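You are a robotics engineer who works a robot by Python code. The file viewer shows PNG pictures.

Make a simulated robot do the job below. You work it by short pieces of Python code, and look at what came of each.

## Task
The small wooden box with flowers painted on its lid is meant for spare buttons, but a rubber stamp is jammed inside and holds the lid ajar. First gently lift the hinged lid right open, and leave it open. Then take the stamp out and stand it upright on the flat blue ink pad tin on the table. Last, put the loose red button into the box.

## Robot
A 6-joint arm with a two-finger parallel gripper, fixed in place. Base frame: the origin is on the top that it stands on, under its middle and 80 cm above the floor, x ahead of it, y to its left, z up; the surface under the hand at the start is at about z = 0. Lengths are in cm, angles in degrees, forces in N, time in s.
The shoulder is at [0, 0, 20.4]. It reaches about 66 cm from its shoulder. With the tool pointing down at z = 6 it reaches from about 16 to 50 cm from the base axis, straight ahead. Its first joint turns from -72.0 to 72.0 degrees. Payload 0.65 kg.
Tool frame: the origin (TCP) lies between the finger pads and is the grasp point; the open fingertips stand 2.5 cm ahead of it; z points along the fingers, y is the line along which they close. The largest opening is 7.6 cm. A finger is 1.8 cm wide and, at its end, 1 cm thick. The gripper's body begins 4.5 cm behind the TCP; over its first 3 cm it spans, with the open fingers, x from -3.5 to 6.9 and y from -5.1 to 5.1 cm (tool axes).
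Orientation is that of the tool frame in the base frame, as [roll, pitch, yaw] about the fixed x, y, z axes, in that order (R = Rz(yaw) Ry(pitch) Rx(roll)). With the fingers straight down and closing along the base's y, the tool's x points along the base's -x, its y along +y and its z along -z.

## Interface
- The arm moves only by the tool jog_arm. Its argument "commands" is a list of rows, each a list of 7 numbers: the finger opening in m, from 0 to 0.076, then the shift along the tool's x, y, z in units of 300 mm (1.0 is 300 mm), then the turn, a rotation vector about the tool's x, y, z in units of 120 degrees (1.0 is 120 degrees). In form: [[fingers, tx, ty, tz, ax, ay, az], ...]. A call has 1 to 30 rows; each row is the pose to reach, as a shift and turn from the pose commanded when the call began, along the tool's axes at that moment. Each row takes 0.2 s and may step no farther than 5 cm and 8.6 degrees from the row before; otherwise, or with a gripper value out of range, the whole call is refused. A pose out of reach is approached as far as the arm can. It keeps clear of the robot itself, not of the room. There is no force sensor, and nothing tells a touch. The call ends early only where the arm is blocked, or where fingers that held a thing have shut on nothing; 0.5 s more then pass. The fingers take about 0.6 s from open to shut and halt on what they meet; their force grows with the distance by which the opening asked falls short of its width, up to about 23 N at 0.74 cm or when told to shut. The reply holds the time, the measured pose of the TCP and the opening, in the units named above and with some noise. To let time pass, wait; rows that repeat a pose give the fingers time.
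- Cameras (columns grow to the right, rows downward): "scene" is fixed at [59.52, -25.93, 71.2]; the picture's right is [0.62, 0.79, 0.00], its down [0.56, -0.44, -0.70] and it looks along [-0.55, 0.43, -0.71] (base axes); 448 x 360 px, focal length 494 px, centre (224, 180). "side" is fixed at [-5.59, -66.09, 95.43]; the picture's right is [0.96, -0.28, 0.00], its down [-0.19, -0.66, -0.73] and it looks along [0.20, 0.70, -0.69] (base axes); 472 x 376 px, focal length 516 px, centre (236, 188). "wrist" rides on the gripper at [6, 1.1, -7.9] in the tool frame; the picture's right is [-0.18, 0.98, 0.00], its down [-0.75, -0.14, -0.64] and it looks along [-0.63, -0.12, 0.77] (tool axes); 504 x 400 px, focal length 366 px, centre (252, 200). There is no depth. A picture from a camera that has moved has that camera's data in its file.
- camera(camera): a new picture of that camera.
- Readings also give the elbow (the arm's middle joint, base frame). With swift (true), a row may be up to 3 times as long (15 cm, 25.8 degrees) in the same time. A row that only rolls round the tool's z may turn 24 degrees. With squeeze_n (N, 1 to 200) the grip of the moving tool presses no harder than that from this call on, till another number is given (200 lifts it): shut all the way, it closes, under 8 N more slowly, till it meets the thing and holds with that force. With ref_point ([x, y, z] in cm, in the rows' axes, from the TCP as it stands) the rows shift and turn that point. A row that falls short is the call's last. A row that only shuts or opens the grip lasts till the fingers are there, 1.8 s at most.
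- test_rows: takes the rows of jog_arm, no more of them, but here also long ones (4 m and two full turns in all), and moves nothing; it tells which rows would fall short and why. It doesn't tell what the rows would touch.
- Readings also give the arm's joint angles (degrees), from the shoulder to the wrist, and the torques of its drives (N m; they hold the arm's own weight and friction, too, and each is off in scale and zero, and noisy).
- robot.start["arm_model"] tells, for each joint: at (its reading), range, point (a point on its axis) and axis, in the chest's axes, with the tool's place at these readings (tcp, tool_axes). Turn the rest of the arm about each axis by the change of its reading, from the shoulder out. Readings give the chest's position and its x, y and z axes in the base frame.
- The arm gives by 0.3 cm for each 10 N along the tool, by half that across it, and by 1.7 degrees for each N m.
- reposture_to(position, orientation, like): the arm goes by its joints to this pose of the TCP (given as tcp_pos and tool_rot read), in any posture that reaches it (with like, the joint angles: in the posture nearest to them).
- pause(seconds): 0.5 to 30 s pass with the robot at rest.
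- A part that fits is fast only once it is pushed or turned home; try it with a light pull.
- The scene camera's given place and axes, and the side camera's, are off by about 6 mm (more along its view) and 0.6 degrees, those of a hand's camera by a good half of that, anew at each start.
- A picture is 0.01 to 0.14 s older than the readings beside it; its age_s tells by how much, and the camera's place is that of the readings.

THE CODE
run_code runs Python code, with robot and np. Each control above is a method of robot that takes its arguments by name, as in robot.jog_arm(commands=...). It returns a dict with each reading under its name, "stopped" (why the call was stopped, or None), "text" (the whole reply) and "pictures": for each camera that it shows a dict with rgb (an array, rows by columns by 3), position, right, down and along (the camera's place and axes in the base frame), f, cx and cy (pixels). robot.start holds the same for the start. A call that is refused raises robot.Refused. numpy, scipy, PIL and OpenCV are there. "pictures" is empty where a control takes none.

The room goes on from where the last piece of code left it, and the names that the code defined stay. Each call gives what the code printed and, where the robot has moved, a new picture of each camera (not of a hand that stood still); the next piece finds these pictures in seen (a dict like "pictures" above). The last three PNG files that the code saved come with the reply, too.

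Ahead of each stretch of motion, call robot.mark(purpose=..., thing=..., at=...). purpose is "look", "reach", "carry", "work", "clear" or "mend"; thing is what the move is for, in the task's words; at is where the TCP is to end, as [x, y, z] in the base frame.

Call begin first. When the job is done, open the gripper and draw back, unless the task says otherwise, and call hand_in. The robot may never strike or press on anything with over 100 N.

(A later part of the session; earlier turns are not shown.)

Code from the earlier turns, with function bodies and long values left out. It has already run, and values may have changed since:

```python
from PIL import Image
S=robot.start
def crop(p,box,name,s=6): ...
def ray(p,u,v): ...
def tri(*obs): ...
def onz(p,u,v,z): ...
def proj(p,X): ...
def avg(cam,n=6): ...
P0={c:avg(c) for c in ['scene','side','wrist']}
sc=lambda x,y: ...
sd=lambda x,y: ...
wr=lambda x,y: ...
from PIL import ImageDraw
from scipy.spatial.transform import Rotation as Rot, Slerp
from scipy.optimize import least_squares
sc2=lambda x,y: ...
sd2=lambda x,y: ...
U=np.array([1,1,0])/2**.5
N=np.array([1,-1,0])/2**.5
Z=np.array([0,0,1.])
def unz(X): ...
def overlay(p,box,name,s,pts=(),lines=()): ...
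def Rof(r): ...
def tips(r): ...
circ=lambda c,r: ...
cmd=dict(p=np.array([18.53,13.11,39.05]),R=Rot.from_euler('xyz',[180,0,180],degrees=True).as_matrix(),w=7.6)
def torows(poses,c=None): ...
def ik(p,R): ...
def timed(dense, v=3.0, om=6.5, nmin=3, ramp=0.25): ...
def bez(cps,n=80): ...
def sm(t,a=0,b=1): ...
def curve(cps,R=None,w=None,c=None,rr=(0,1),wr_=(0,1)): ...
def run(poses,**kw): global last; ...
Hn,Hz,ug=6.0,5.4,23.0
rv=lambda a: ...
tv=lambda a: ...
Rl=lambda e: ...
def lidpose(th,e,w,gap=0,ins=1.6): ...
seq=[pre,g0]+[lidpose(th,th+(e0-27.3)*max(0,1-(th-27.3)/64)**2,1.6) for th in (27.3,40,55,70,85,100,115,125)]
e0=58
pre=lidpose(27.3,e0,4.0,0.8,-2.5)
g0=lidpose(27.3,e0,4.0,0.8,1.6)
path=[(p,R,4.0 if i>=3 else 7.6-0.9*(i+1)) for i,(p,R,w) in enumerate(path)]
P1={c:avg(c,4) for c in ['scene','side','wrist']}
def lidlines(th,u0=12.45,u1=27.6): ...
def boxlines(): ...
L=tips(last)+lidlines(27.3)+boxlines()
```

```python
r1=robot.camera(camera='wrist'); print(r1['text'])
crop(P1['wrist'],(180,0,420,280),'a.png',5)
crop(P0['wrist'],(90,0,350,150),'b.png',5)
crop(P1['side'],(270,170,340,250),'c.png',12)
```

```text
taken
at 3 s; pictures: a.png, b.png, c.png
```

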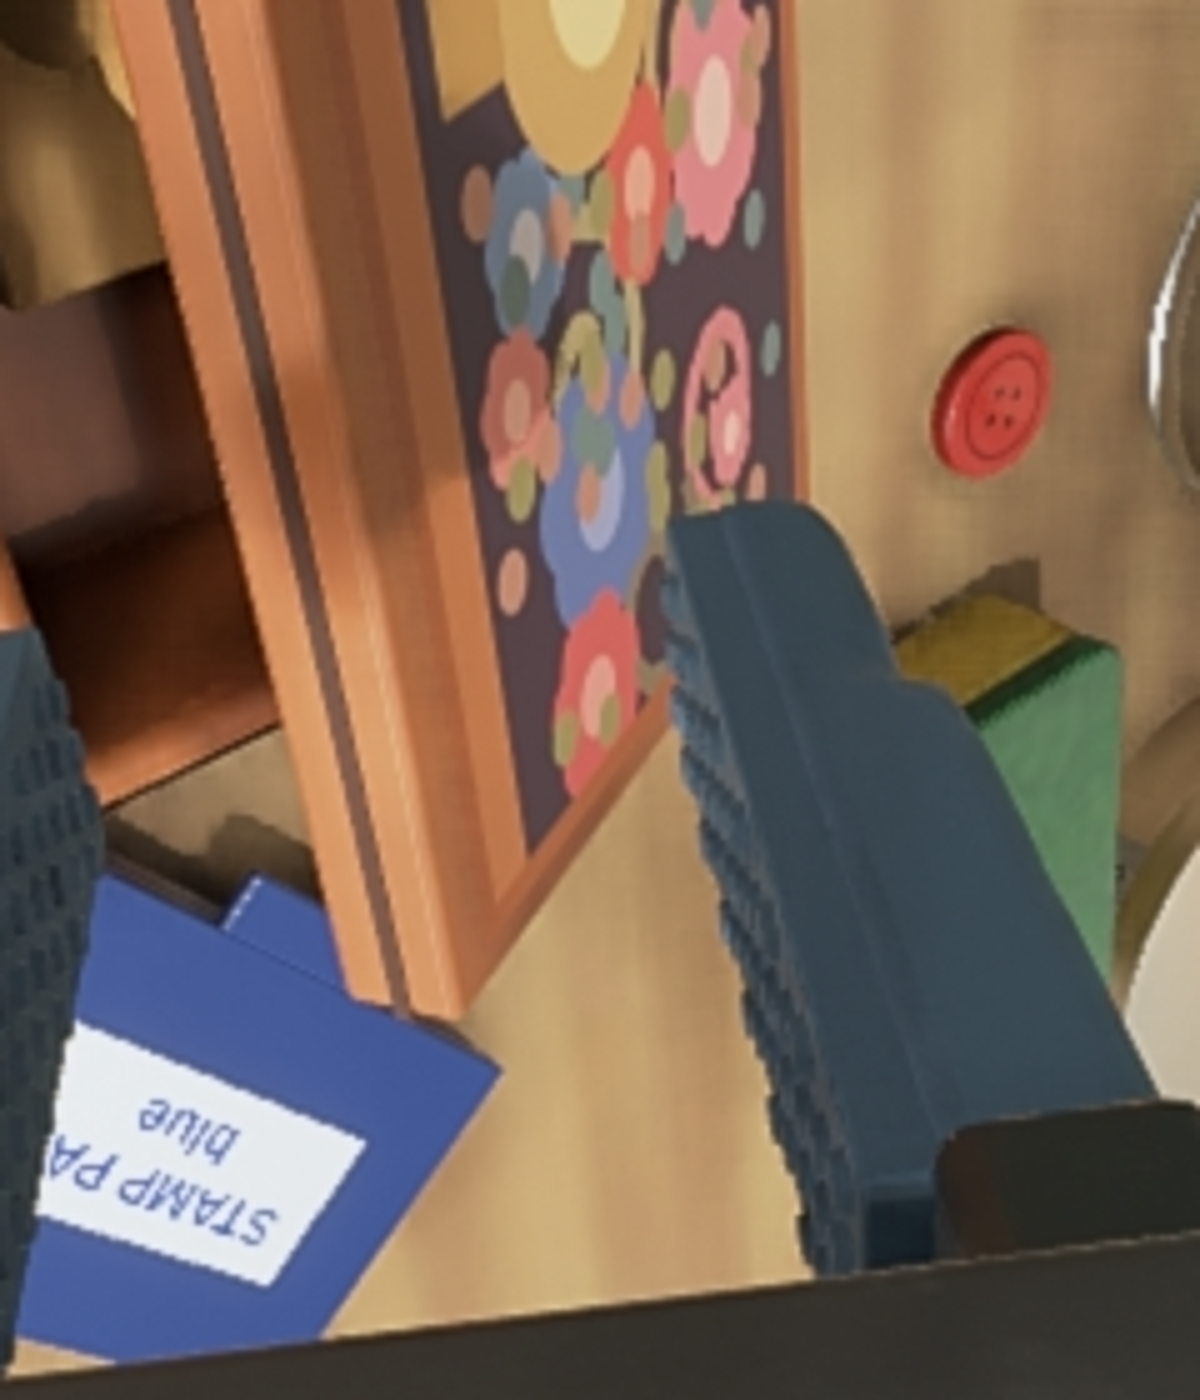

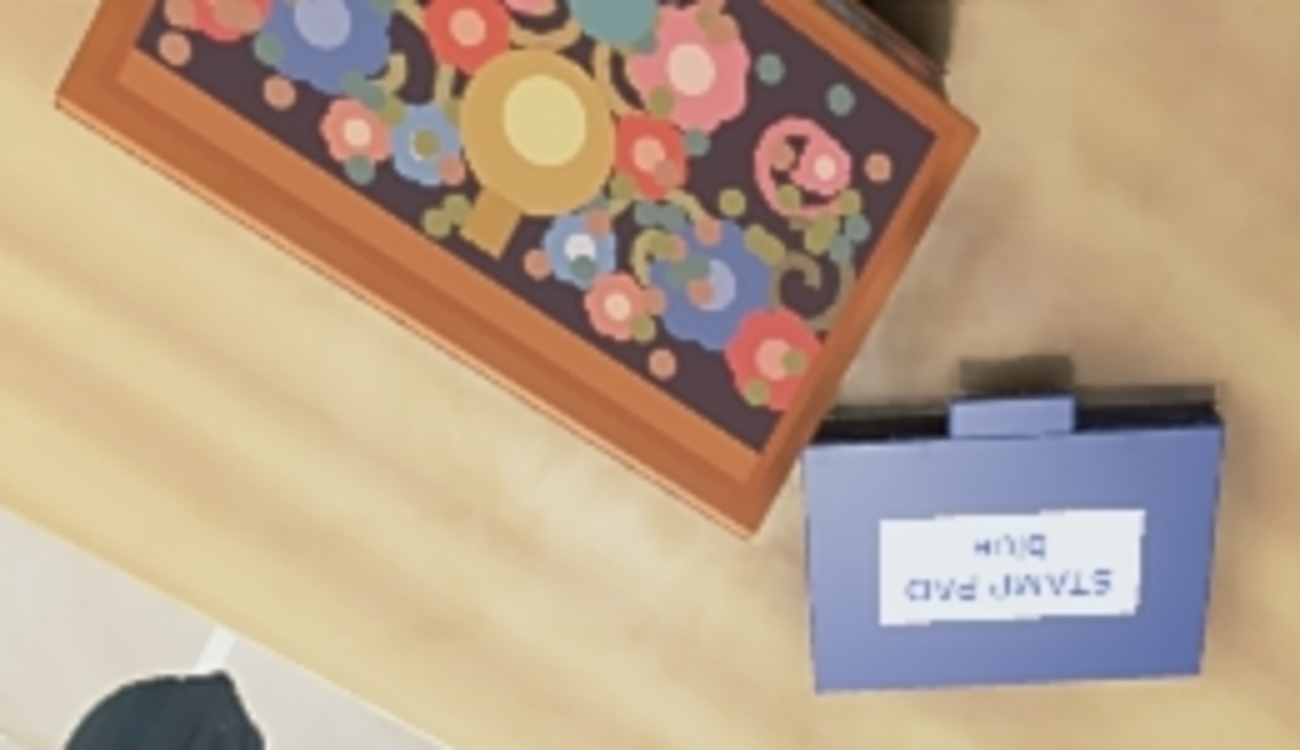

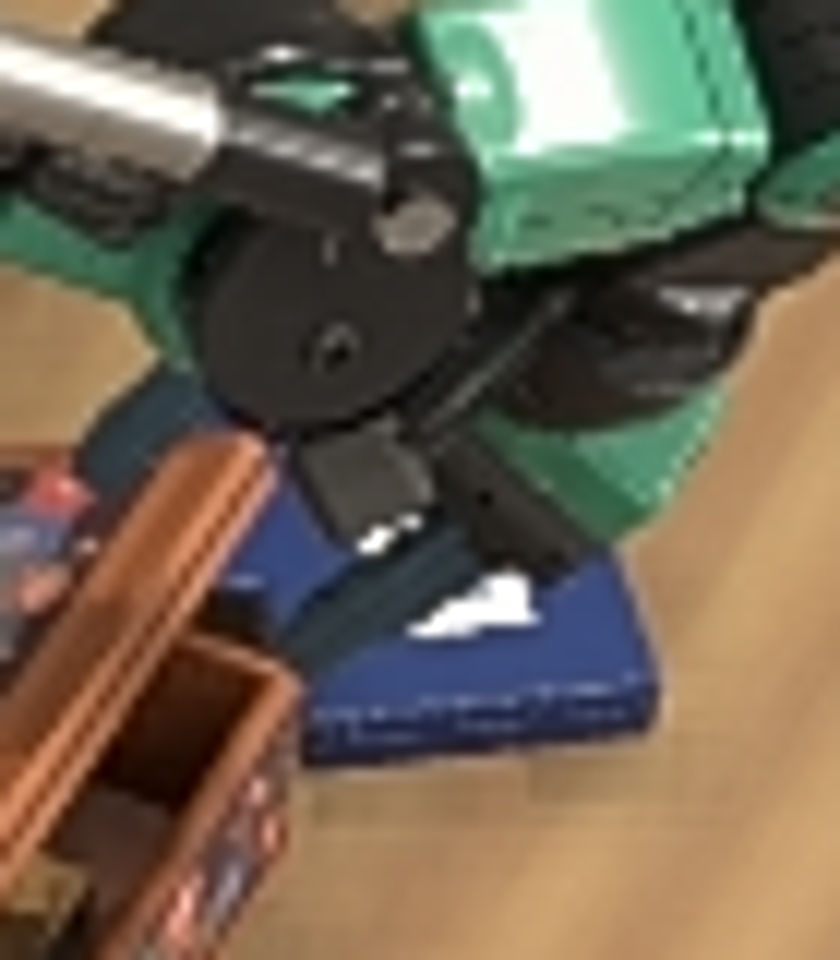

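```python
for PP in (P0,P1):
    for k in PP: PP[k]['name']=k
w0=lambda x,y:(P0['wrist'],90+x/5,y/5)
w1=lambda x,y:(P1['wrist'],180+x/5,y/5)
OBS=dict(lidFLt=[sc2(101,311),sd2(458,571),w0(56,94)],lidFRt=[sc2(998,389),sd2(765,113),w0(753,531),w1(465,1020)],
  lidFLb=[sc2(100,377),sd2(471,608)],lidFRb=[sc2(995,458),sd2(780,153),w1(350,996)],
  lidBLt=[sc2(190,118),sd2(112,553)],lidBRt=[sc2(987,183),sd2(425,121),w0(979,128)],
  boxFLt=[sc2(110,593),sd2(510,762)],boxFRt=[sc2(963,673),sd2(804,318)],
  boxFLb=[sc2(125,757),sd2(505,907)],boxFRb=[sc2(938,833),sd2(790,456)],
  button=[sc(663,92),sd2(138,72),w1(1003,407)],
  padFR=[sc(873,365),sd(610,154),w0(1224,424),w1(502,1072)],padNR=[sc(1021,522),sd(830,128),w0(1200,673)],
  padNL=[sc(754,683),sd(918,372),w0(815,692)],padFL=[sc(614,510),w0(802,448)],
  labFR=[sc(876,430),sd(686,181),w0(1145,509),w1(367,1141)],labNR=[sc(934,502),sd(782,169),w0(1138,612),w1(268,1287)],
  pink=[w0(691,69),w1(712,110),sc2(688,205),sd2(400,270)],yel=[w0(544,120),sc2(565,245),sd2(445,330)],
  salmon=[w0(617,306),w1(516,406)],dot1=[w0(662,363),w1(513,582)],dot2=[w0(769,68),w1(754,218)],dot3=[w0(841,100),w1(770,348)],
  dot4=[w0(537,263),w1(476,203)],rose=[w0(824,166),w1(731,433)],corner=[w0(760,452),w1(528,857)])
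ZP=dict(boxFLb=(0,0.12),boxFRb=(0,0.2))
FIX=[]  # (known 3d point, obs)
def corr(p,d):
    B=np.column_stack([p['right'],p['down'],p['along']]); Bn=B@Rot.from_rotvec(d[3:],degrees=True).as_matrix()
    q=dict(p); q.update(position=p['position']+B@d[:3],right=Bn[:,0],down=Bn[:,1],along=Bn[:,2]); return q
def toolpose(p):
    B=np.column_stack([p['right'],p['down'],p['along']]); R=B@Bt.T
    return p['position']-R@ct,R
R0=Rof(S); Bt=R0.T@np.column_stack([P0['wrist'][k] for k in('right','down','along')]); ct=R0.T@(P0['wrist']['position']-np.array(S['tcp_pos']))
print(ct,toolpose(P1['wrist'])[0])
def bundle():
    global CAL,PT
    nm=list(OBS); x0=np.r_[np.zeros(18),np.concatenate([tri(*OBS[k])[0] for k in nm])]
    ci=dict(scene=0,side=6,wrist=12)
    def f(x):
        r=[]
        for c,i in ci.items(): r+=list(x[i:i+6]/(np.array([.35,.35,.6,.35,.35,.35])*(0.55 if c=='wrist' else 1)))
        for j,k in enumerate(nm):
            X=x[18+3*j:21+3*j]
            for p,u,v in OBS[k]:
                i=ci[p['name']]; r+=list((proj(corr(p,x[i:i+6]),X)-[u,v])/(0.7 if i==12 else 0.4))
            if k in ZP: r.append((X[2]-ZP[k][0])/ZP[k][1])
        for X,(p,u,v),sg in FIX:
            i=ci[p['name']]; r+=list((proj(corr(p,x[i:i+6]),X)-[u,v])/sg)
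        return np.array(r)
    s=least_squares(f,x0,loss='soft_l1'); CAL={c:s.x[i:i+6] for c,i in ci.items()}; PT={k:s.x[18+3*j:21+3*j] for j,k in enumerate(nm)}
    print('rms',np.sqrt(np.mean(s.fun**2)),CAL)
bundle()
for k in PT: print(k,PT[k],unz(PT[k]))
```

```text
[ 6.09  0.99 -7.97] [27.65  5.18 14.85]
rms 0.4903483707634319 {'scene': array([0.  , 0.  , 0.78, 0.21, 0.18, 0.16]), 'side': array([-0.1 ,  0.04,  0.09,  0.02, -0.21, -0.04]), 'wrist': array([ 0.2 , -0.09, -0.37,  0.  ,  0.19,  0.01])}
lidFLt [18.27 -0.59 11.07] [12.5  13.33 11.07]
lidFRt [29.   10.17 11.2 ] [27.7  13.32 11.2 ]
lidFLb [18.58 -0.88  9.9 ] [12.51 13.76  9.9 ]
lidFRb [29.46  9.81 10.08] [27.77 13.89 10.08]
lidBLt [12.36  5.4   6.55] [12.55  4.92  6.55]
lidBRt [23.08 16.05  6.75] [27.67  4.97  6.75]
boxFLt [19.42 -1.57  5.13] [12.62 14.84  5.13]
boxFRt [30.13  8.99  5.22] [27.66 14.94  5.22]
boxFLb [19.48 -1.62 -0.01] [12.63 14.92 -0.01]
boxFRb [30.15  8.95  0.17] [27.65 14.99  0.17]
button [18.6  25.8   0.45] [31.4  -5.1   0.45]
padFR [32.69 21.56  1.7 ] [38.36  7.88  1.7 ]
padNR [39.86 20.59  1.74] [42.74 13.62  1.74]
padNL [38.45  9.78  1.68] [34.1  20.27  1.68]
padFL [31.31 10.73  1.58] [29.73 14.55  1.58]
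labFR [34.55 19.48  1.78] [38.21 10.66  1.78]
labNR [37.59 19.01  1.76] [40.03 13.14  1.76]
pink [20.66 10.58  7.88] [22.1   7.13  7.88]
yel [20.76  7.66  9.02] [20.09  9.27  9.02]
salmon [24.13  8.33 10.09] [22.95 11.18 10.09]
dot1 [25.38  8.99 10.31] [24.31 11.59 10.31]
dot2 [21.03 12.06  7.49] [23.4   6.35  7.49]
dot3 [21.89 13.34  7.3 ] [24.92  6.05  7.3 ]
dot4 [23.04  7.01 10.16] [21.25 11.34 10.16]
rose [22.94 12.83  7.91] [25.29  7.15  7.91]
corner [27.52 10.59 10.5 ] [26.95 11.97 10.5 ]
at 3 s; pictures: none, as the robot has not moved
```

```python
print(r1.keys())
for i in range(3):
    p=robot.camera(camera='wrist')['pictures']['wrist']; print(p['position'],p['along'],toolpose(p)[0])
print(S['pictures']['wrist']['position'],P0['wrist']['position'],seen['wrist']['position'])
print(Bt.T)
print(robot.test_rows(commands=[[0.04,0,0,0,0,0,0]]))
print(ik(cmd['p'],cmd['R']), ik(*toolpose(p)), ik(np.array(last['tcp_pos']),Rof(last)))
```

```text
dict_keys(['stopped', 'text', 'taken', 'pictures'])
[25.71 -1.52 22.13] [ 0.23  0.66 -0.71] [27.65  5.18 14.85]
[25.71 -1.52 22.13] [ 0.23  0.66 -0.71] [27.65  5.18 14.85]
[25.71 -1.52 22.13] [ 0.23  0.66 -0.71] [27.65  5.18 14.85]
[12.44 14.11 46.97] [12.44 14.11 46.97] [25.71 -1.52 22.13]
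[[-0.19  0.98 -0.  ]
 [-0.75 -0.14 -0.64]
 [-0.63 -0.12  0.77]]
{'stopped': None, 'text': 'every row is in reach', 'every row is in reach': '', 'pictures': {}}
[  2.21  19.72   0.   121.2   23.   112.88 -42.49] [  1.74  19.5    0.   120.97  23.08 112.48 -42.18] [  2.07  19.19   0.   120.72  23.11 112.92 -42.2 ]
at 3 s; pictures: scene, wrist, side
```

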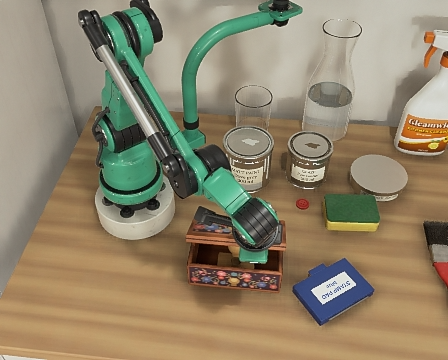

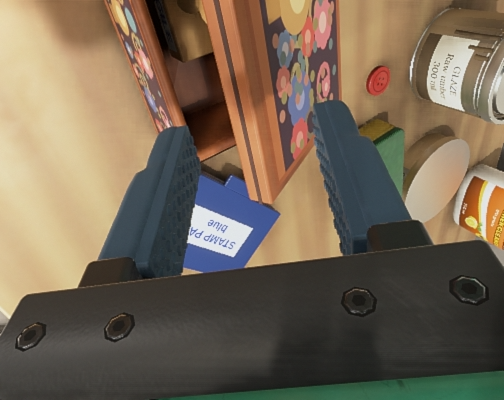

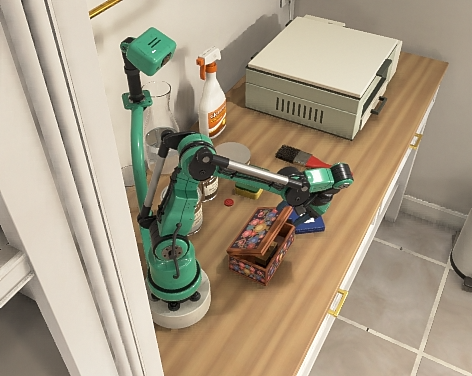

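```python
def fixf(p,w,l,r):
    t,R=toolpose(p)
    FIX.append((t+R@np.array([.9,-w/2,2.5]),(p,*l),1.5)); FIX.append((t+R@np.array([.9,w/2,2.5]),(p,*r),1.5))
FIX.clear()
fixf(P0['wrist'],7.6,(135.5,134.5),(372,93.5)); fixf(P1['wrist'],4.0,(187.2,125.8),(313.6,104))
bundle()
for k in PT: print(k,PT[k],unz(PT[k]))
C=lambda p,n=None:corr(p,CAL[n or p['name']])
for X,(p,u,v),sg in FIX: print(proj(C(p),X)-[u,v])
def tips2(t,R,w):
    return [[t+R@np.array([a,s*(w/2+b),2.5]) for a,b in [(-.9,0),(.9,0),(.9,1),(-.9,1),(-.9,0)]] for s in (1,-1)]
overlay(C(P0['scene']),(80,0,320,250),'a.png',4,lines=tips(S)+[circ([0,0,0],7.5)])
overlay(C(P0['side']),(130,70,290,340),'b.png',4,lines=tips(S)+[circ([0,0,0],7.5)])
```

```text
rms 0.5428804440461774 {'scene': array([0.  , 0.13, 0.75, 0.17, 0.22, 0.02]), 'side': array([ 0.05,  0.12,  0.27,  0.04, -0.18, -0.17]), 'wrist': array([-0.03,  0.01, -0.18, -0.06,  0.48,  0.05])}
lidFLt [18.5  -0.66 11.04] [12.62 13.55 11.04]
lidFRt [29.19 10.1  11.15] [27.78 13.5  11.15]
lidFLb [18.8  -0.94  9.86] [12.63 13.96  9.86]
lidFRb [29.64  9.76 10.02] [27.86 14.06 10.02]
lidBLt [12.59  5.32  6.51] [12.67  5.14  6.51]
lidBRt [23.29 15.97  6.74] [27.76  5.17  6.74]
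boxFLt [19.65 -1.63  5.09] [12.75 15.05  5.09]
boxFRt [30.33  8.94  5.21] [27.77 15.13  5.21]
boxFLb [19.73 -1.67 -0.03] [12.77 15.13 -0.03]
boxFRb [30.36  8.91  0.17] [27.77 15.17  0.17]
button [18.82 25.71  0.49] [31.48 -4.87  0.49]
padFR [32.88 21.51  1.7 ] [38.46  8.04  1.7 ]
padNR [40.05 20.55  1.75] [42.85 13.79  1.75]
padNL [38.65  9.75  1.68] [34.22 20.44  1.68]
padFL [31.53 10.69  1.58] [29.85 14.74  1.58]
labFR [34.73 19.44  1.78] [38.31 10.81  1.78]
labNR [37.77 18.99  1.75] [40.13 13.28  1.75]
pink [20.91 10.52  7.85] [22.22  7.34  7.85]
yel [20.98  7.58  9.  ] [20.19  9.48  9.  ]
salmon [24.37  8.25 10.06] [23.06 11.4  10.06]
dot1 [25.6   8.91 10.29] [24.4  11.8  10.29]
dot2 [21.28 11.98  7.47] [23.52  6.57  7.47]
dot3 [22.13 13.27  7.29] [25.03  6.27  7.29]
dot4 [23.29  6.94 10.13] [21.38 11.56 10.13]
rose [23.17 12.75  7.89] [25.4   7.37  7.89]
corner [27.72 10.51 10.46] [27.03 12.17 10.46]
[-0.12  0.27]
[-0.92  0.36]
[ 0.98 -0.14]
[-1.5   0.14]
at 3 s; pictures: a.png, b.png
```

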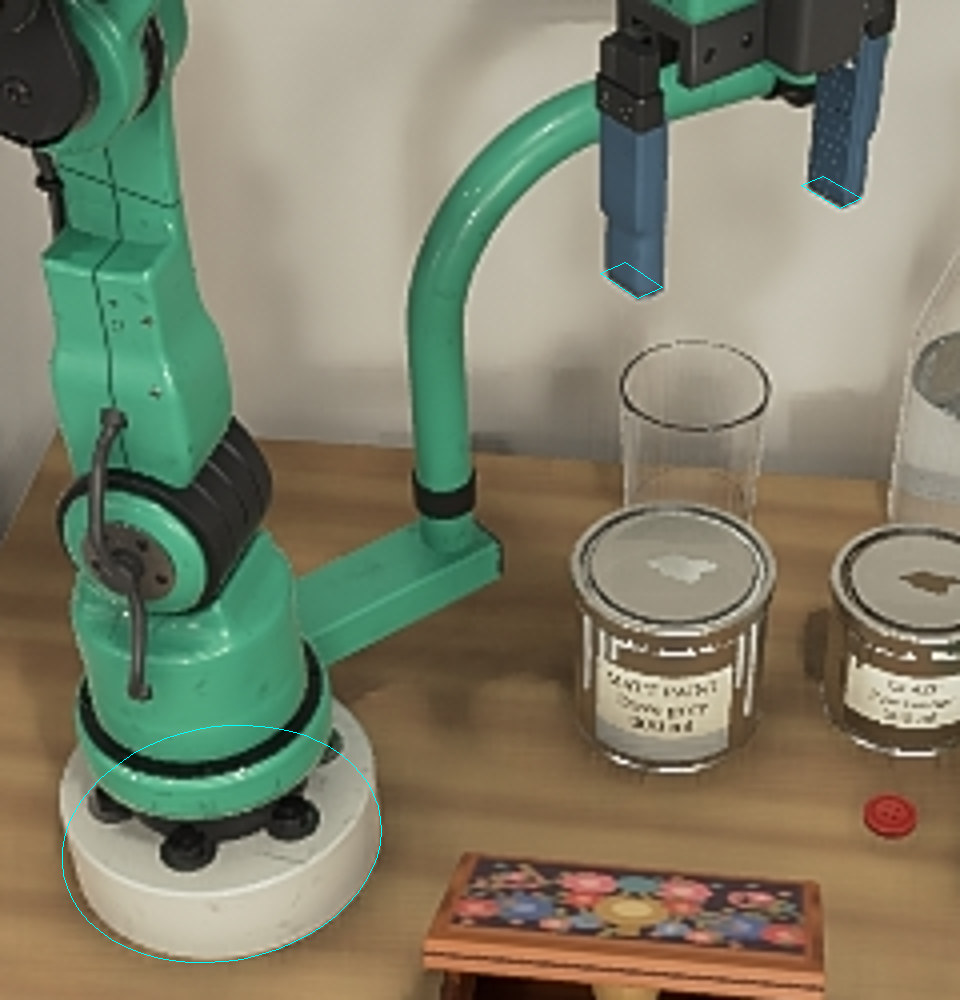

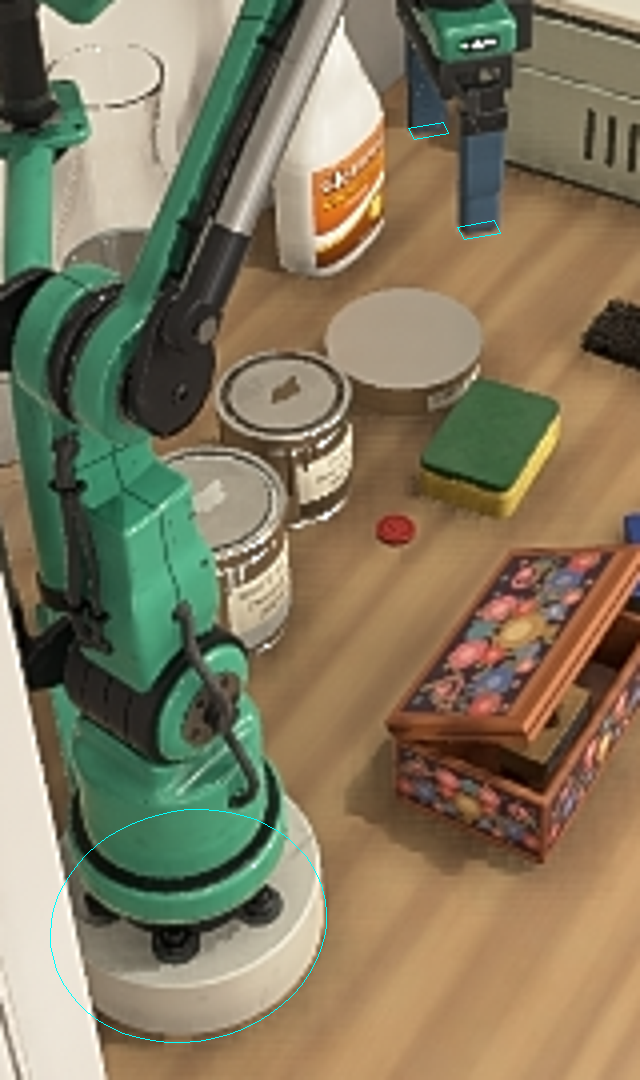

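```python
Hn,Hz,th0=5.68,5.3,28.1
def lidpose(th,e,w,gap=0,ins=1.8):
    E=ug*U+Hn*N+Hz*Z+9.62*rv(th)+0.135*tv(th)
    return (E+(w/2-gap)*tv(e)+(2.5-ins)*rv(e),Rl(e),w)
def lidlines(th,u0=12.65,u1=27.8):
    H=Hn*N+Hz*Z
    prof=[(0.15,0.135),(9.62,0.135),(9.62,1.38),(0.15,1.38),(0.15,0.135)]
    L=[[H+u*U+a*rv(th)+b*tv(th) for a,b in prof] for u in (u0,u1)]
    return L+[[L[0][i],L[1][i]] for i in range(4)]
def boxlines():
    return [[u*U+n*N+z*Z for u,n in [(12.75,5.65),(12.75,15.1),(27.77,15.1),(27.77,5.65),(12.75,5.65)]] for z in (0,5.15)]
def snap(n=4):
    d={c:avg(c,n) for c in ['scene','side','wrist']}
    for k in d: d[k]['name']=k
    print('cam tcp - cmd',toolpose(d['wrist'])[0]-cmd['p'])
    return d
g0=lidpose(th0,e0,3.2,0.45,1.8)
path=timed(curve([g0[0]+2*rv(e0),g0[0]]),v=1.2)
path=[(p,R,4.0 if i<len(path)-2 else 3.2) for i,(p,R,w) in enumerate(path)]
robot.mark(purpose='reach',thing='hinged lid of the wooden box',at=g0[0].round(1).tolist())
run(path,squeeze_n=8)
P2=snap()
L=tips2(*toolpose(P2['wrist']),3.2)+lidlines(th0)+boxlines()
overlay(C(P2['side']),(210,170,340,300),'b.png',7,lines=L)
overlay(C(P2['wrist']),(0,0,504,400),'c.png',2,lines=L)
```

```text
5 rows; stopped None | cmd [25.81  6.72 11.15] err [-0.2   0.    0.13] [0.1  0.08 0.05]
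time: 4.7
tcp_pos: [25.61, 6.72, 11.28]
tool_rot: [148.1, -0.1, -135.0]
grip_width: 3.4
joint angles: [-0.9, 21.5, 0.0, 133.0, 24.1, 111.6, -39.4]
joint torques: [-0.61, -5.97, -0.11, -2.31, 0.34, 0.13, 0.06]
elbow: [7.31, 0.05, 38.93]
joints allow a turn about the tool's z of: [210.0, -130.0]
chest position: [-0.02, -0.05, 20.52]
chest axes: [[1.0, 0.0, 0.0], [0.0, 1.0, 0.0], [0.0, 0.0, 1.0]]
cam tcp - cmd [-0.06  0.16  0.06]
at 5 s; pictures: scene, wrist, side, b.png, c.png
```

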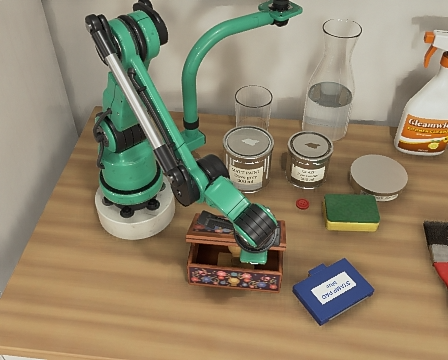

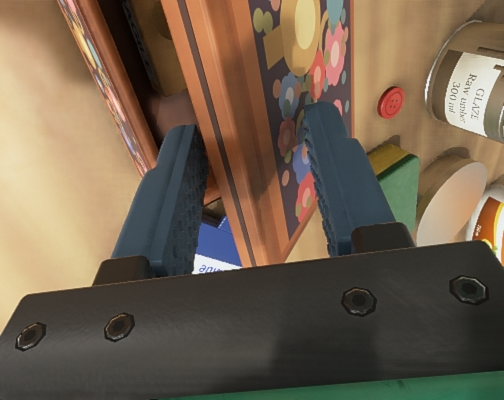

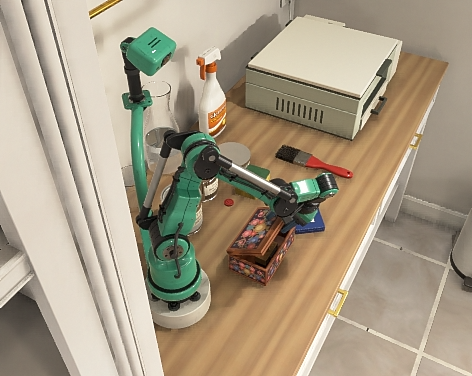

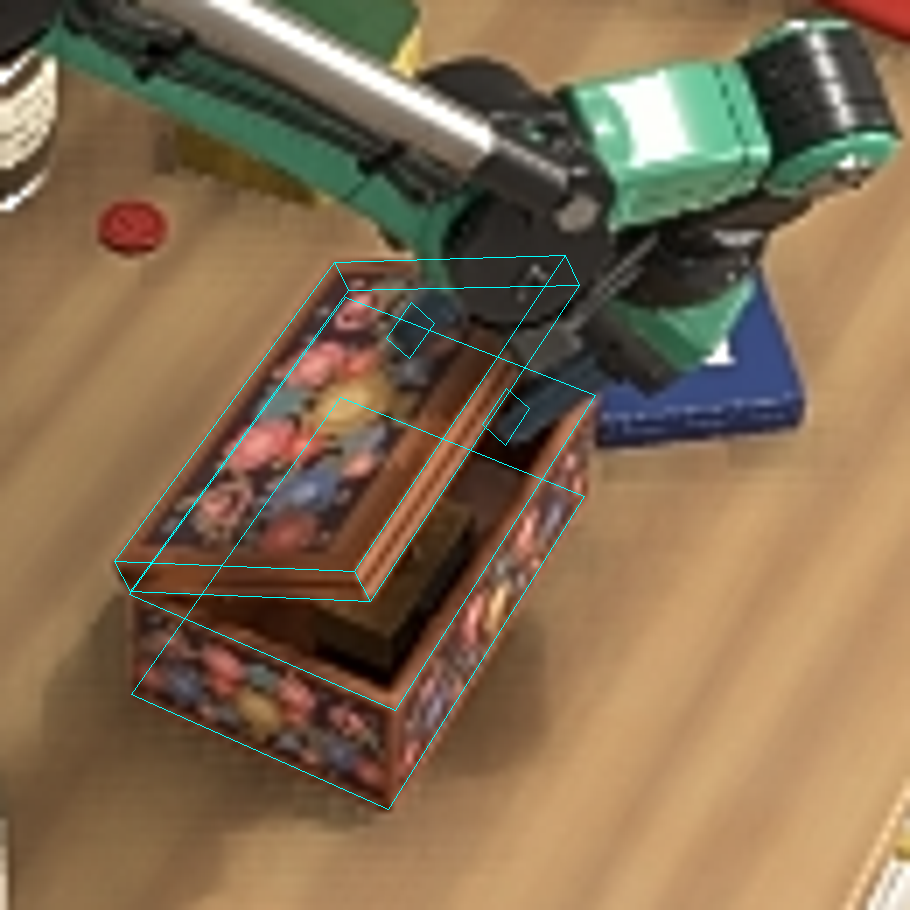

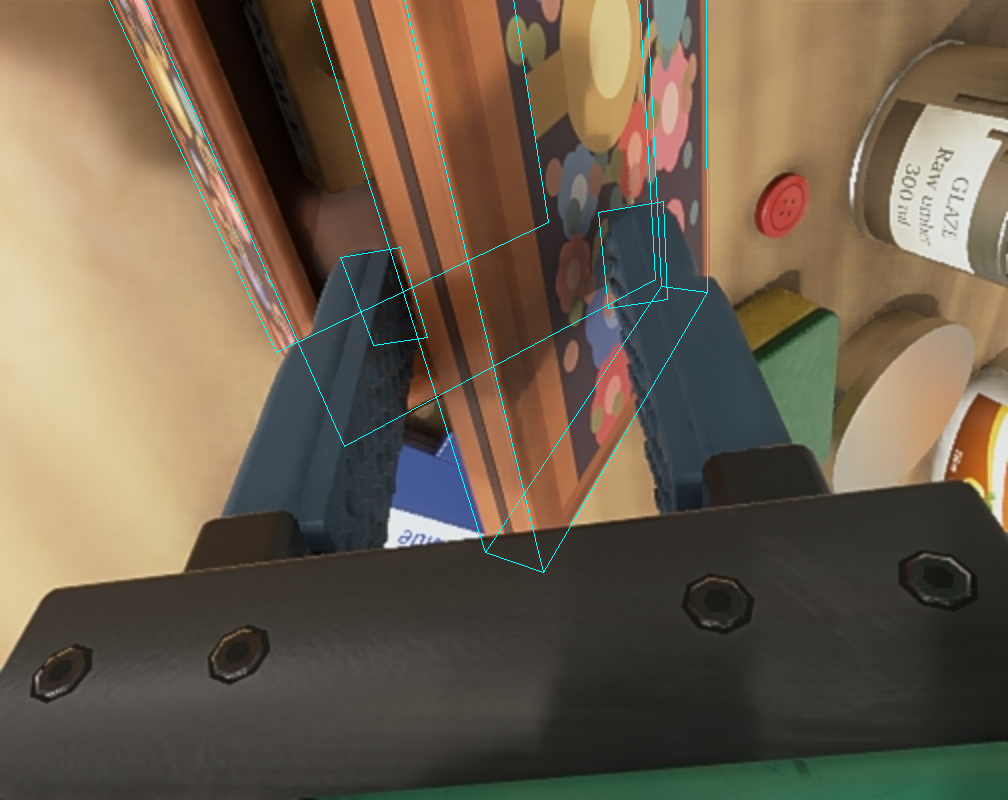

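```python
dense=[]
for s in np.linspace(0,1,100):
    th=th0+(91-th0)*s; d=(e0-th0)*(1-s)**2
    w=np.interp(s,[0,0.75,1],[3.2,1.65,1.65]); gap=np.interp(s,[0,0.15,0.7,1],[0.45,0,0,0.2])
    dense.append(lidpose(th,th+d,w,gap,1.8))
path=timed(dense,v=0.9,om=4.5,ramp=0.2)
path=[(p,R,3.2 if w>2.8 else 2.6 if w>2.3 else 2.1 if w>1.85 else 1.6) for p,R,w in path]
print([w for _,_,w in path]); print(robot.test_rows(commands=torows(path))['text'])
robot.mark(purpose='work',thing='hinged lid of the wooden box',at=path[-1][0].round(1).tolist())
run(path)
P3=snap()
L=tips2(*toolpose(P3['wrist']),last['grip_width'])+lidlines(92)+boxlines()
overlay(C(P3['scene']),(170,160,320,310),'a.png',6,lines=L)
overlay(C(P3['side']),(200,170,330,300),'b.png',7,lines=L)
overlay(C(P3['wrist']),(0,0,504,400),'c.png',2,lines=L)
```

```text
[3.2, 3.2, 3.2, 3.2, 2.6, 2.6, 2.1, 2.1, 2.1, 1.6, 1.6, 1.6, 1.6, 1.6, 1.6]
every row is in reach
15 rows; stopped None | cmd [19.62 12.91 15.61] err [-0.03 -0.03  0.08] [-0.1  0.2 -0.1]
time: 8.2
tcp_pos: [19.59, 12.88, 15.69]
tool_rot: [-179.1, -0.2, -134.9]
grip_width: 1.63
joint angles: [-34.0, -14.6, 0.0, 111.9, -0.9, 90.0, -11.1]
joint torques: [0.34, -3.1, -0.21, -2.9, 0.11, 0.06, -0.03]
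elbow: [-4.21, -3.07, 39.59]
joints allow a turn about the tool's z of: [180.0, -160.0]
chest position: [-0.02, -0.05, 20.52]
chest axes: [[1.0, 0.0, 0.0], [0.0, 1.0, 0.0], [0.0, 0.0, 1.0]]
cam tcp - cmd [-0.01  0.3   0.01]
at 8 s; pictures: scene, wrist, side, a.png, b.png, c.png
```

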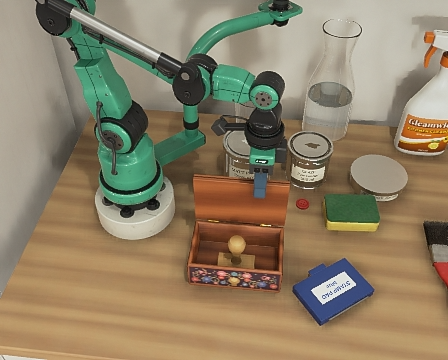

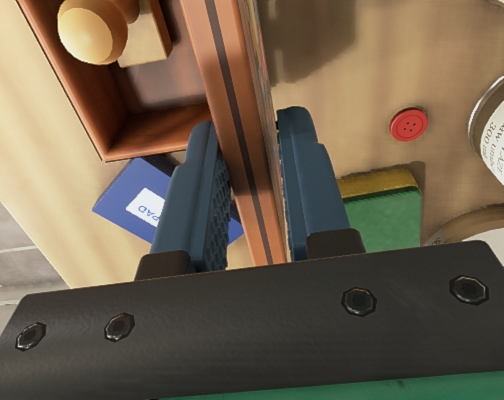

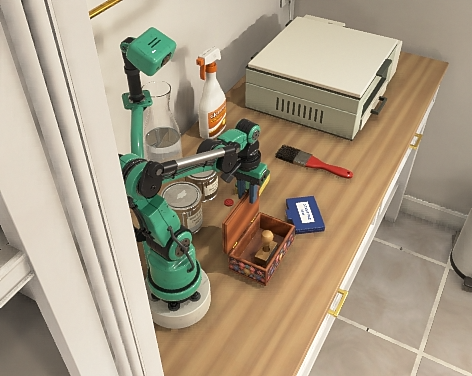

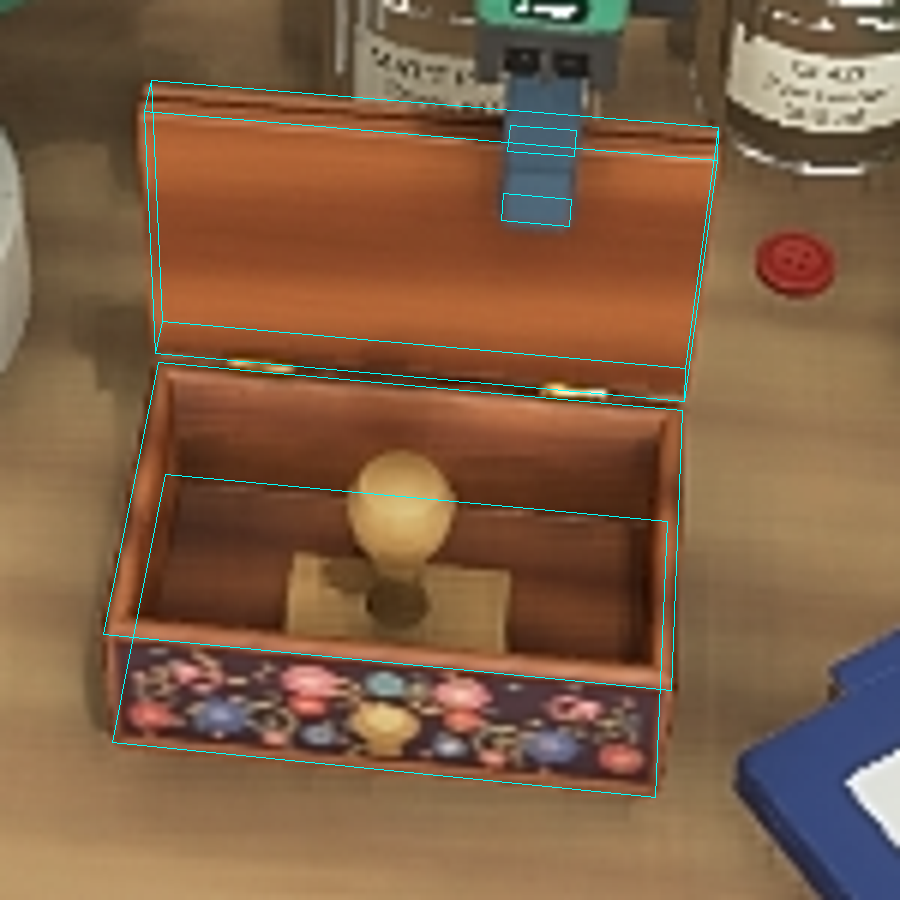

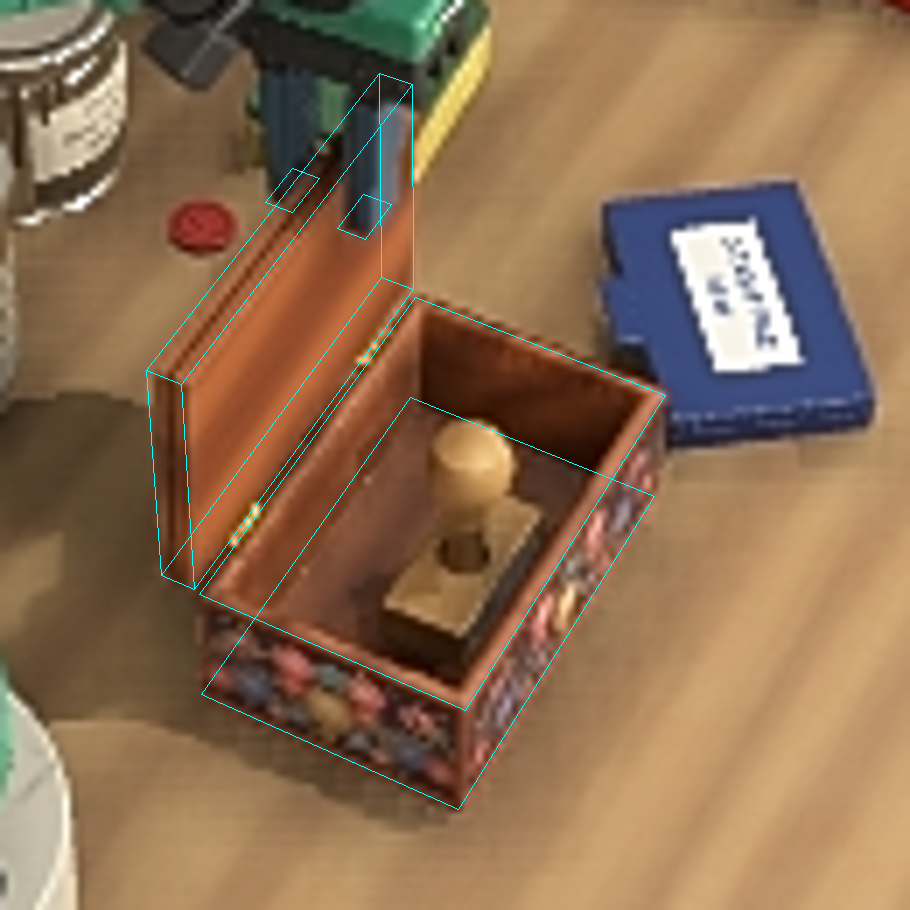

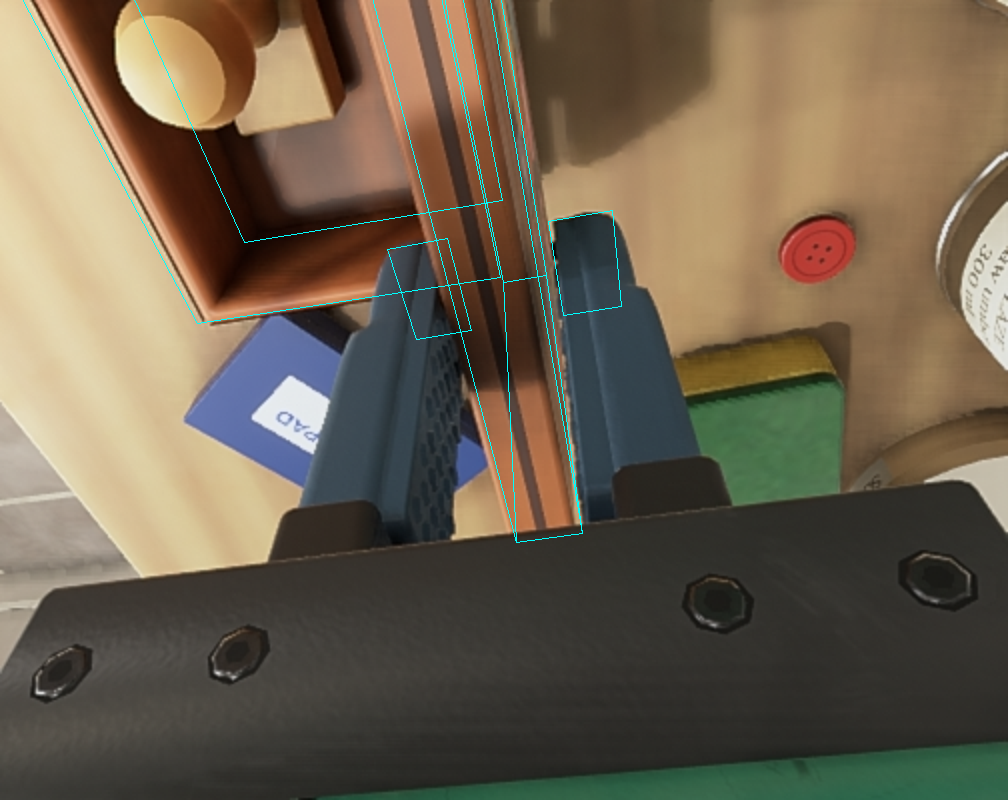

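```python
def arc(a,b,w=1.6,n=3):
    dense=[lidpose(th,th,1.65,0.2,1.8) for th in np.linspace(a,b,30)]
    return [(p,R,w) for p,R,_ in timed(dense,v=0.8,om=4,nmin=n)]
path=arc(91,101)
robot.mark(purpose='work',thing='hinged lid of the wooden box',at=path[-1][0].round(1).tolist())
run(path)
P4=snap()
def show(P,th):
    L=tips2(*toolpose(P['wrist']),last['grip_width'])+lidlines(th)+boxlines()
    overlay(C(P['scene']),(170,160,320,310),'a.png',6,lines=L)
    overlay(C(P['side']),(200,170,330,300),'b.png',7,lines=L)
    overlay(C(P['wrist']),(0,0,504,400),'c.png',2,lines=L)
show(P4,102)
```

```text
4 rows; stopped None | cmd [18.36 14.17 15.29] err [-0.05 -0.09  0.16] [ 0.1  -0.31 -0.04]
time: 9.2
tcp_pos: [18.31, 14.08, 15.45]
tool_rot: [-168.9, 0.3, -134.9]
grip_width: 1.63
joint angles: [-45.3, -15.9, 0.0, 113.4, -11.0, 89.8, 0.2]
joint torques: [0.1, -3.55, -0.13, -3.0, -0.11, -0.06, 0.02]
elbow: [-4.1, -3.95, 39.54]
joints allow a turn about the tool's z of: [170.0, -170.0]
chest position: [-0.02, -0.05, 20.52]
chest axes: [[1.0, 0.0, 0.0], [0.0, 1.0, 0.0], [0.0, 0.0, 1.0]]
cam tcp - cmd [-0.02  0.09 -0.  ]
at 9 s; pictures: scene, wrist, side, a.png, b.png, c.png
```

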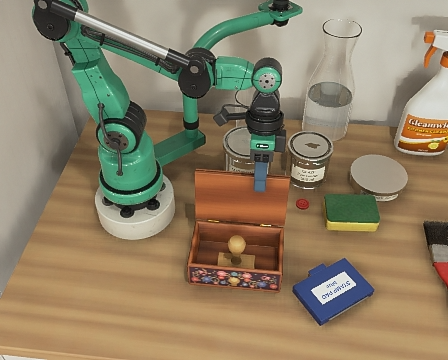

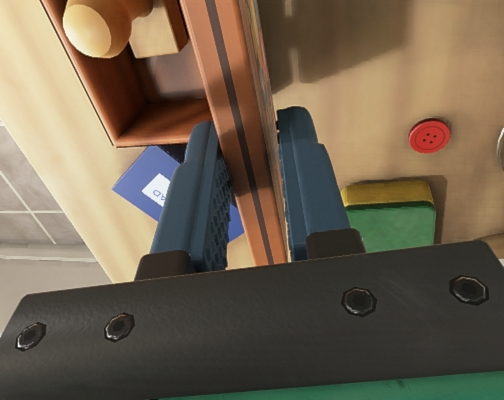

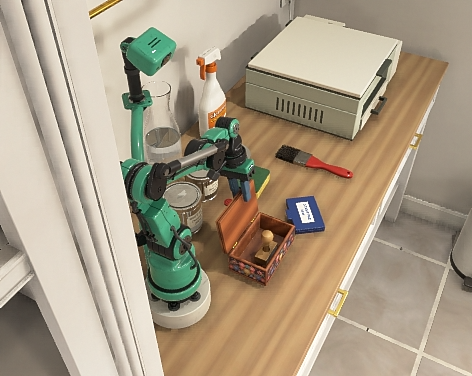

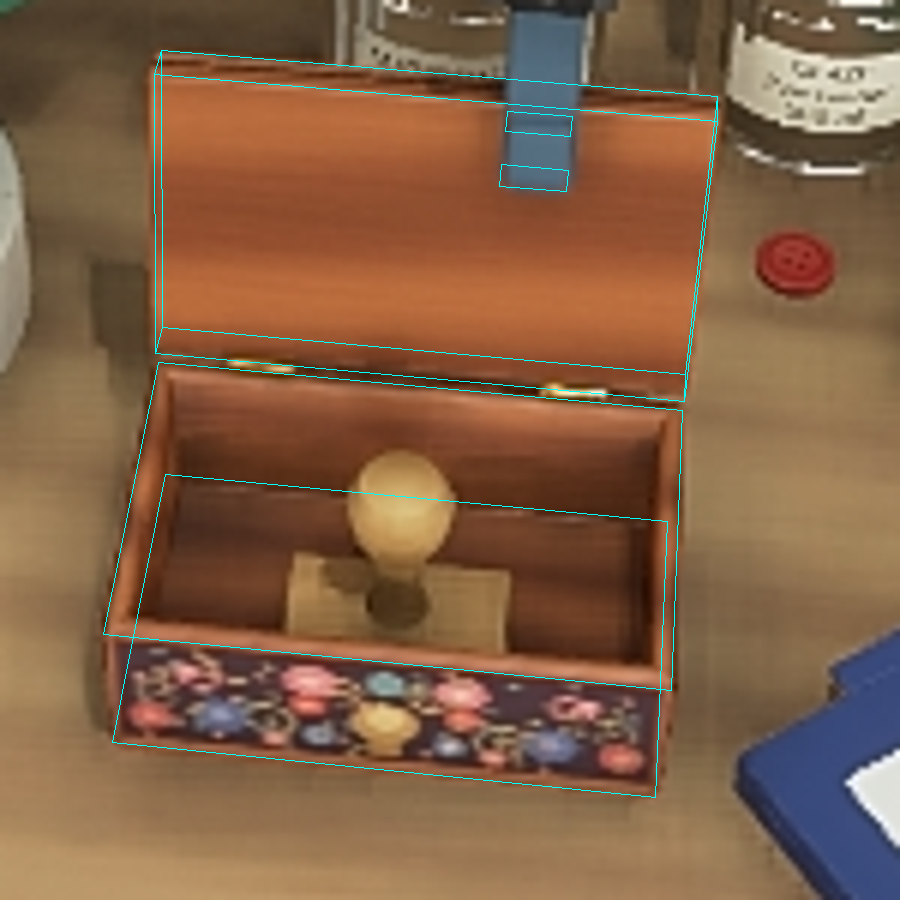

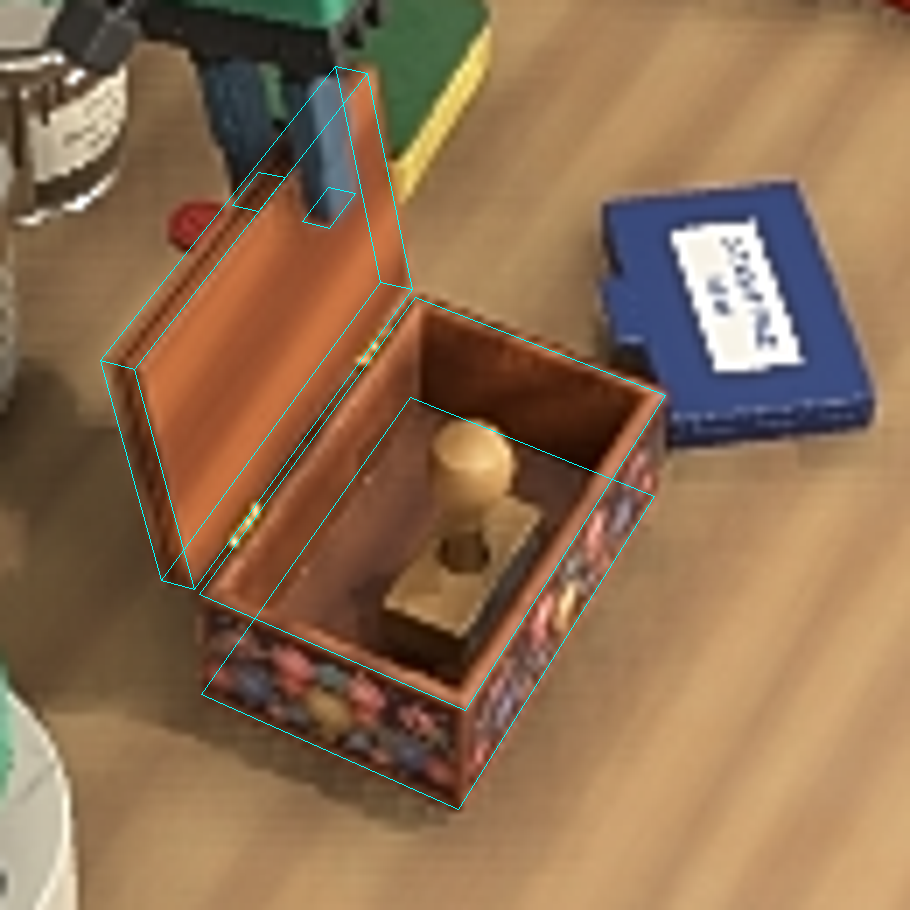

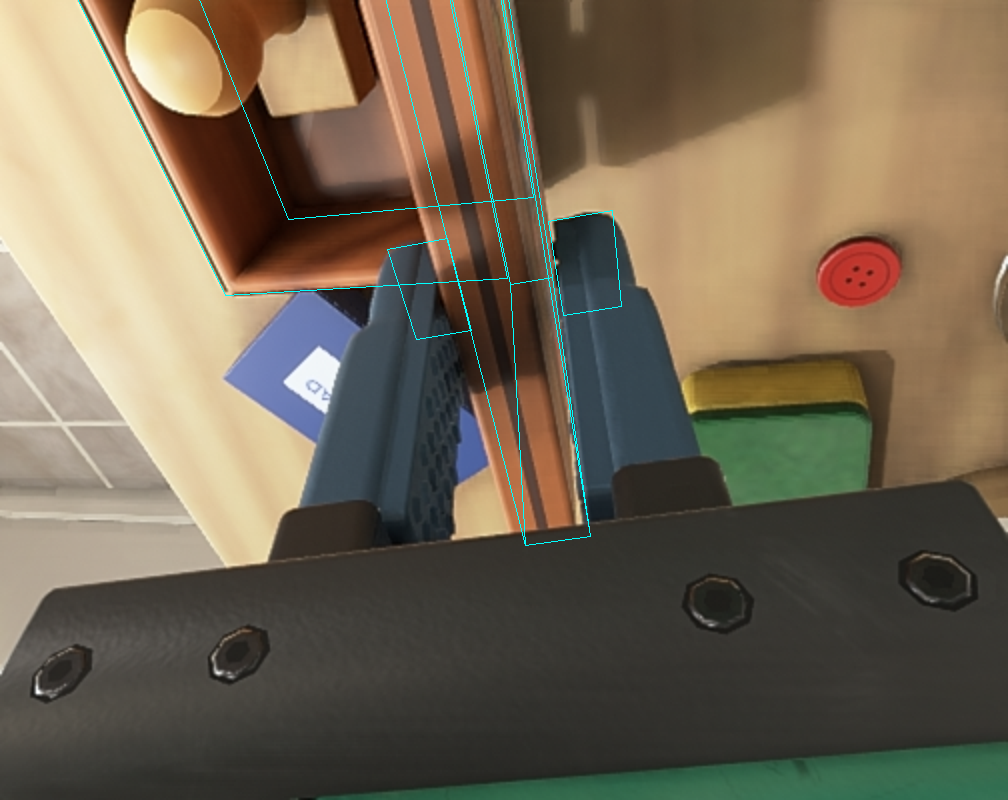

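```python
import cv2
path=arc(101,108)
robot.mark(purpose='work',thing='hinged lid of the wooden box',at=path[-1][0].round(1).tolist())
run(path)
P5=snap(); show(P5,107.5)
def shift(Pa,Pb,cam,box):
    g=lambda P:cv2.cvtColor(P[cam]['rgb'],cv2.COLOR_RGB2GRAY).astype(np.float32)[box[1]:box[3],box[0]:box[2]]
    W=np.eye(2,3,dtype=np.float32); cc,W=cv2.findTransformECC(g(Pa),g(Pb),W,cv2.MOTION_TRANSLATION,(3,100,1e-6),None,1); return round(cc,3),W[:,2]
for P in (P3,P4,P5): print(shift(P0,P,'scene',(186,266,285,292)),shift(P3,P,'side',(228,255,280,288)))
```

```text
3 rows; stopped None | cmd [17.51 15.01 14.88] err [ 0.16 -0.11  0.08] [ 0.1  -0.28 -0.22]
time: 10.1
tcp_pos: [17.67, 14.9, 14.96]
tool_rot: [-161.9, 0.2, -134.7]
grip_width: 1.69
joint angles: [-53.2, -13.4, 0.0, 117.2, -17.8, 92.4, 7.6]
joint torques: [0.12, -3.36, -0.12, -2.93, -0.08, 0.04, 0.03]
elbow: [-3.07, -3.91, 39.89]
joints allow a turn about the tool's z of: [160.0, -180.0]
chest position: [-0.02, -0.05, 20.52]
chest axes: [[1.0, 0.0, 0.0], [0.0, 1.0, 0.0], [0.0, 0.0, 1.0]]
cam tcp - cmd [-0.    0.17 -0.1 ]
(0.923, array([ 0.28, -0.21], dtype=float32)) (1.0, array([0., 0.], dtype=float32))
(0.923, array([ 0.29, -0.22], dtype=float32)) (0.999, array([-0.02,  0.  ], dtype=float32))
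(0.856, array([ 0.32, -1.37], dtype=float32)) (0.939, array([-0.38, -0.49], dtype=float32))
at 10 s; pictures: scene, wrist, side, a.png, b.png, c.png
```

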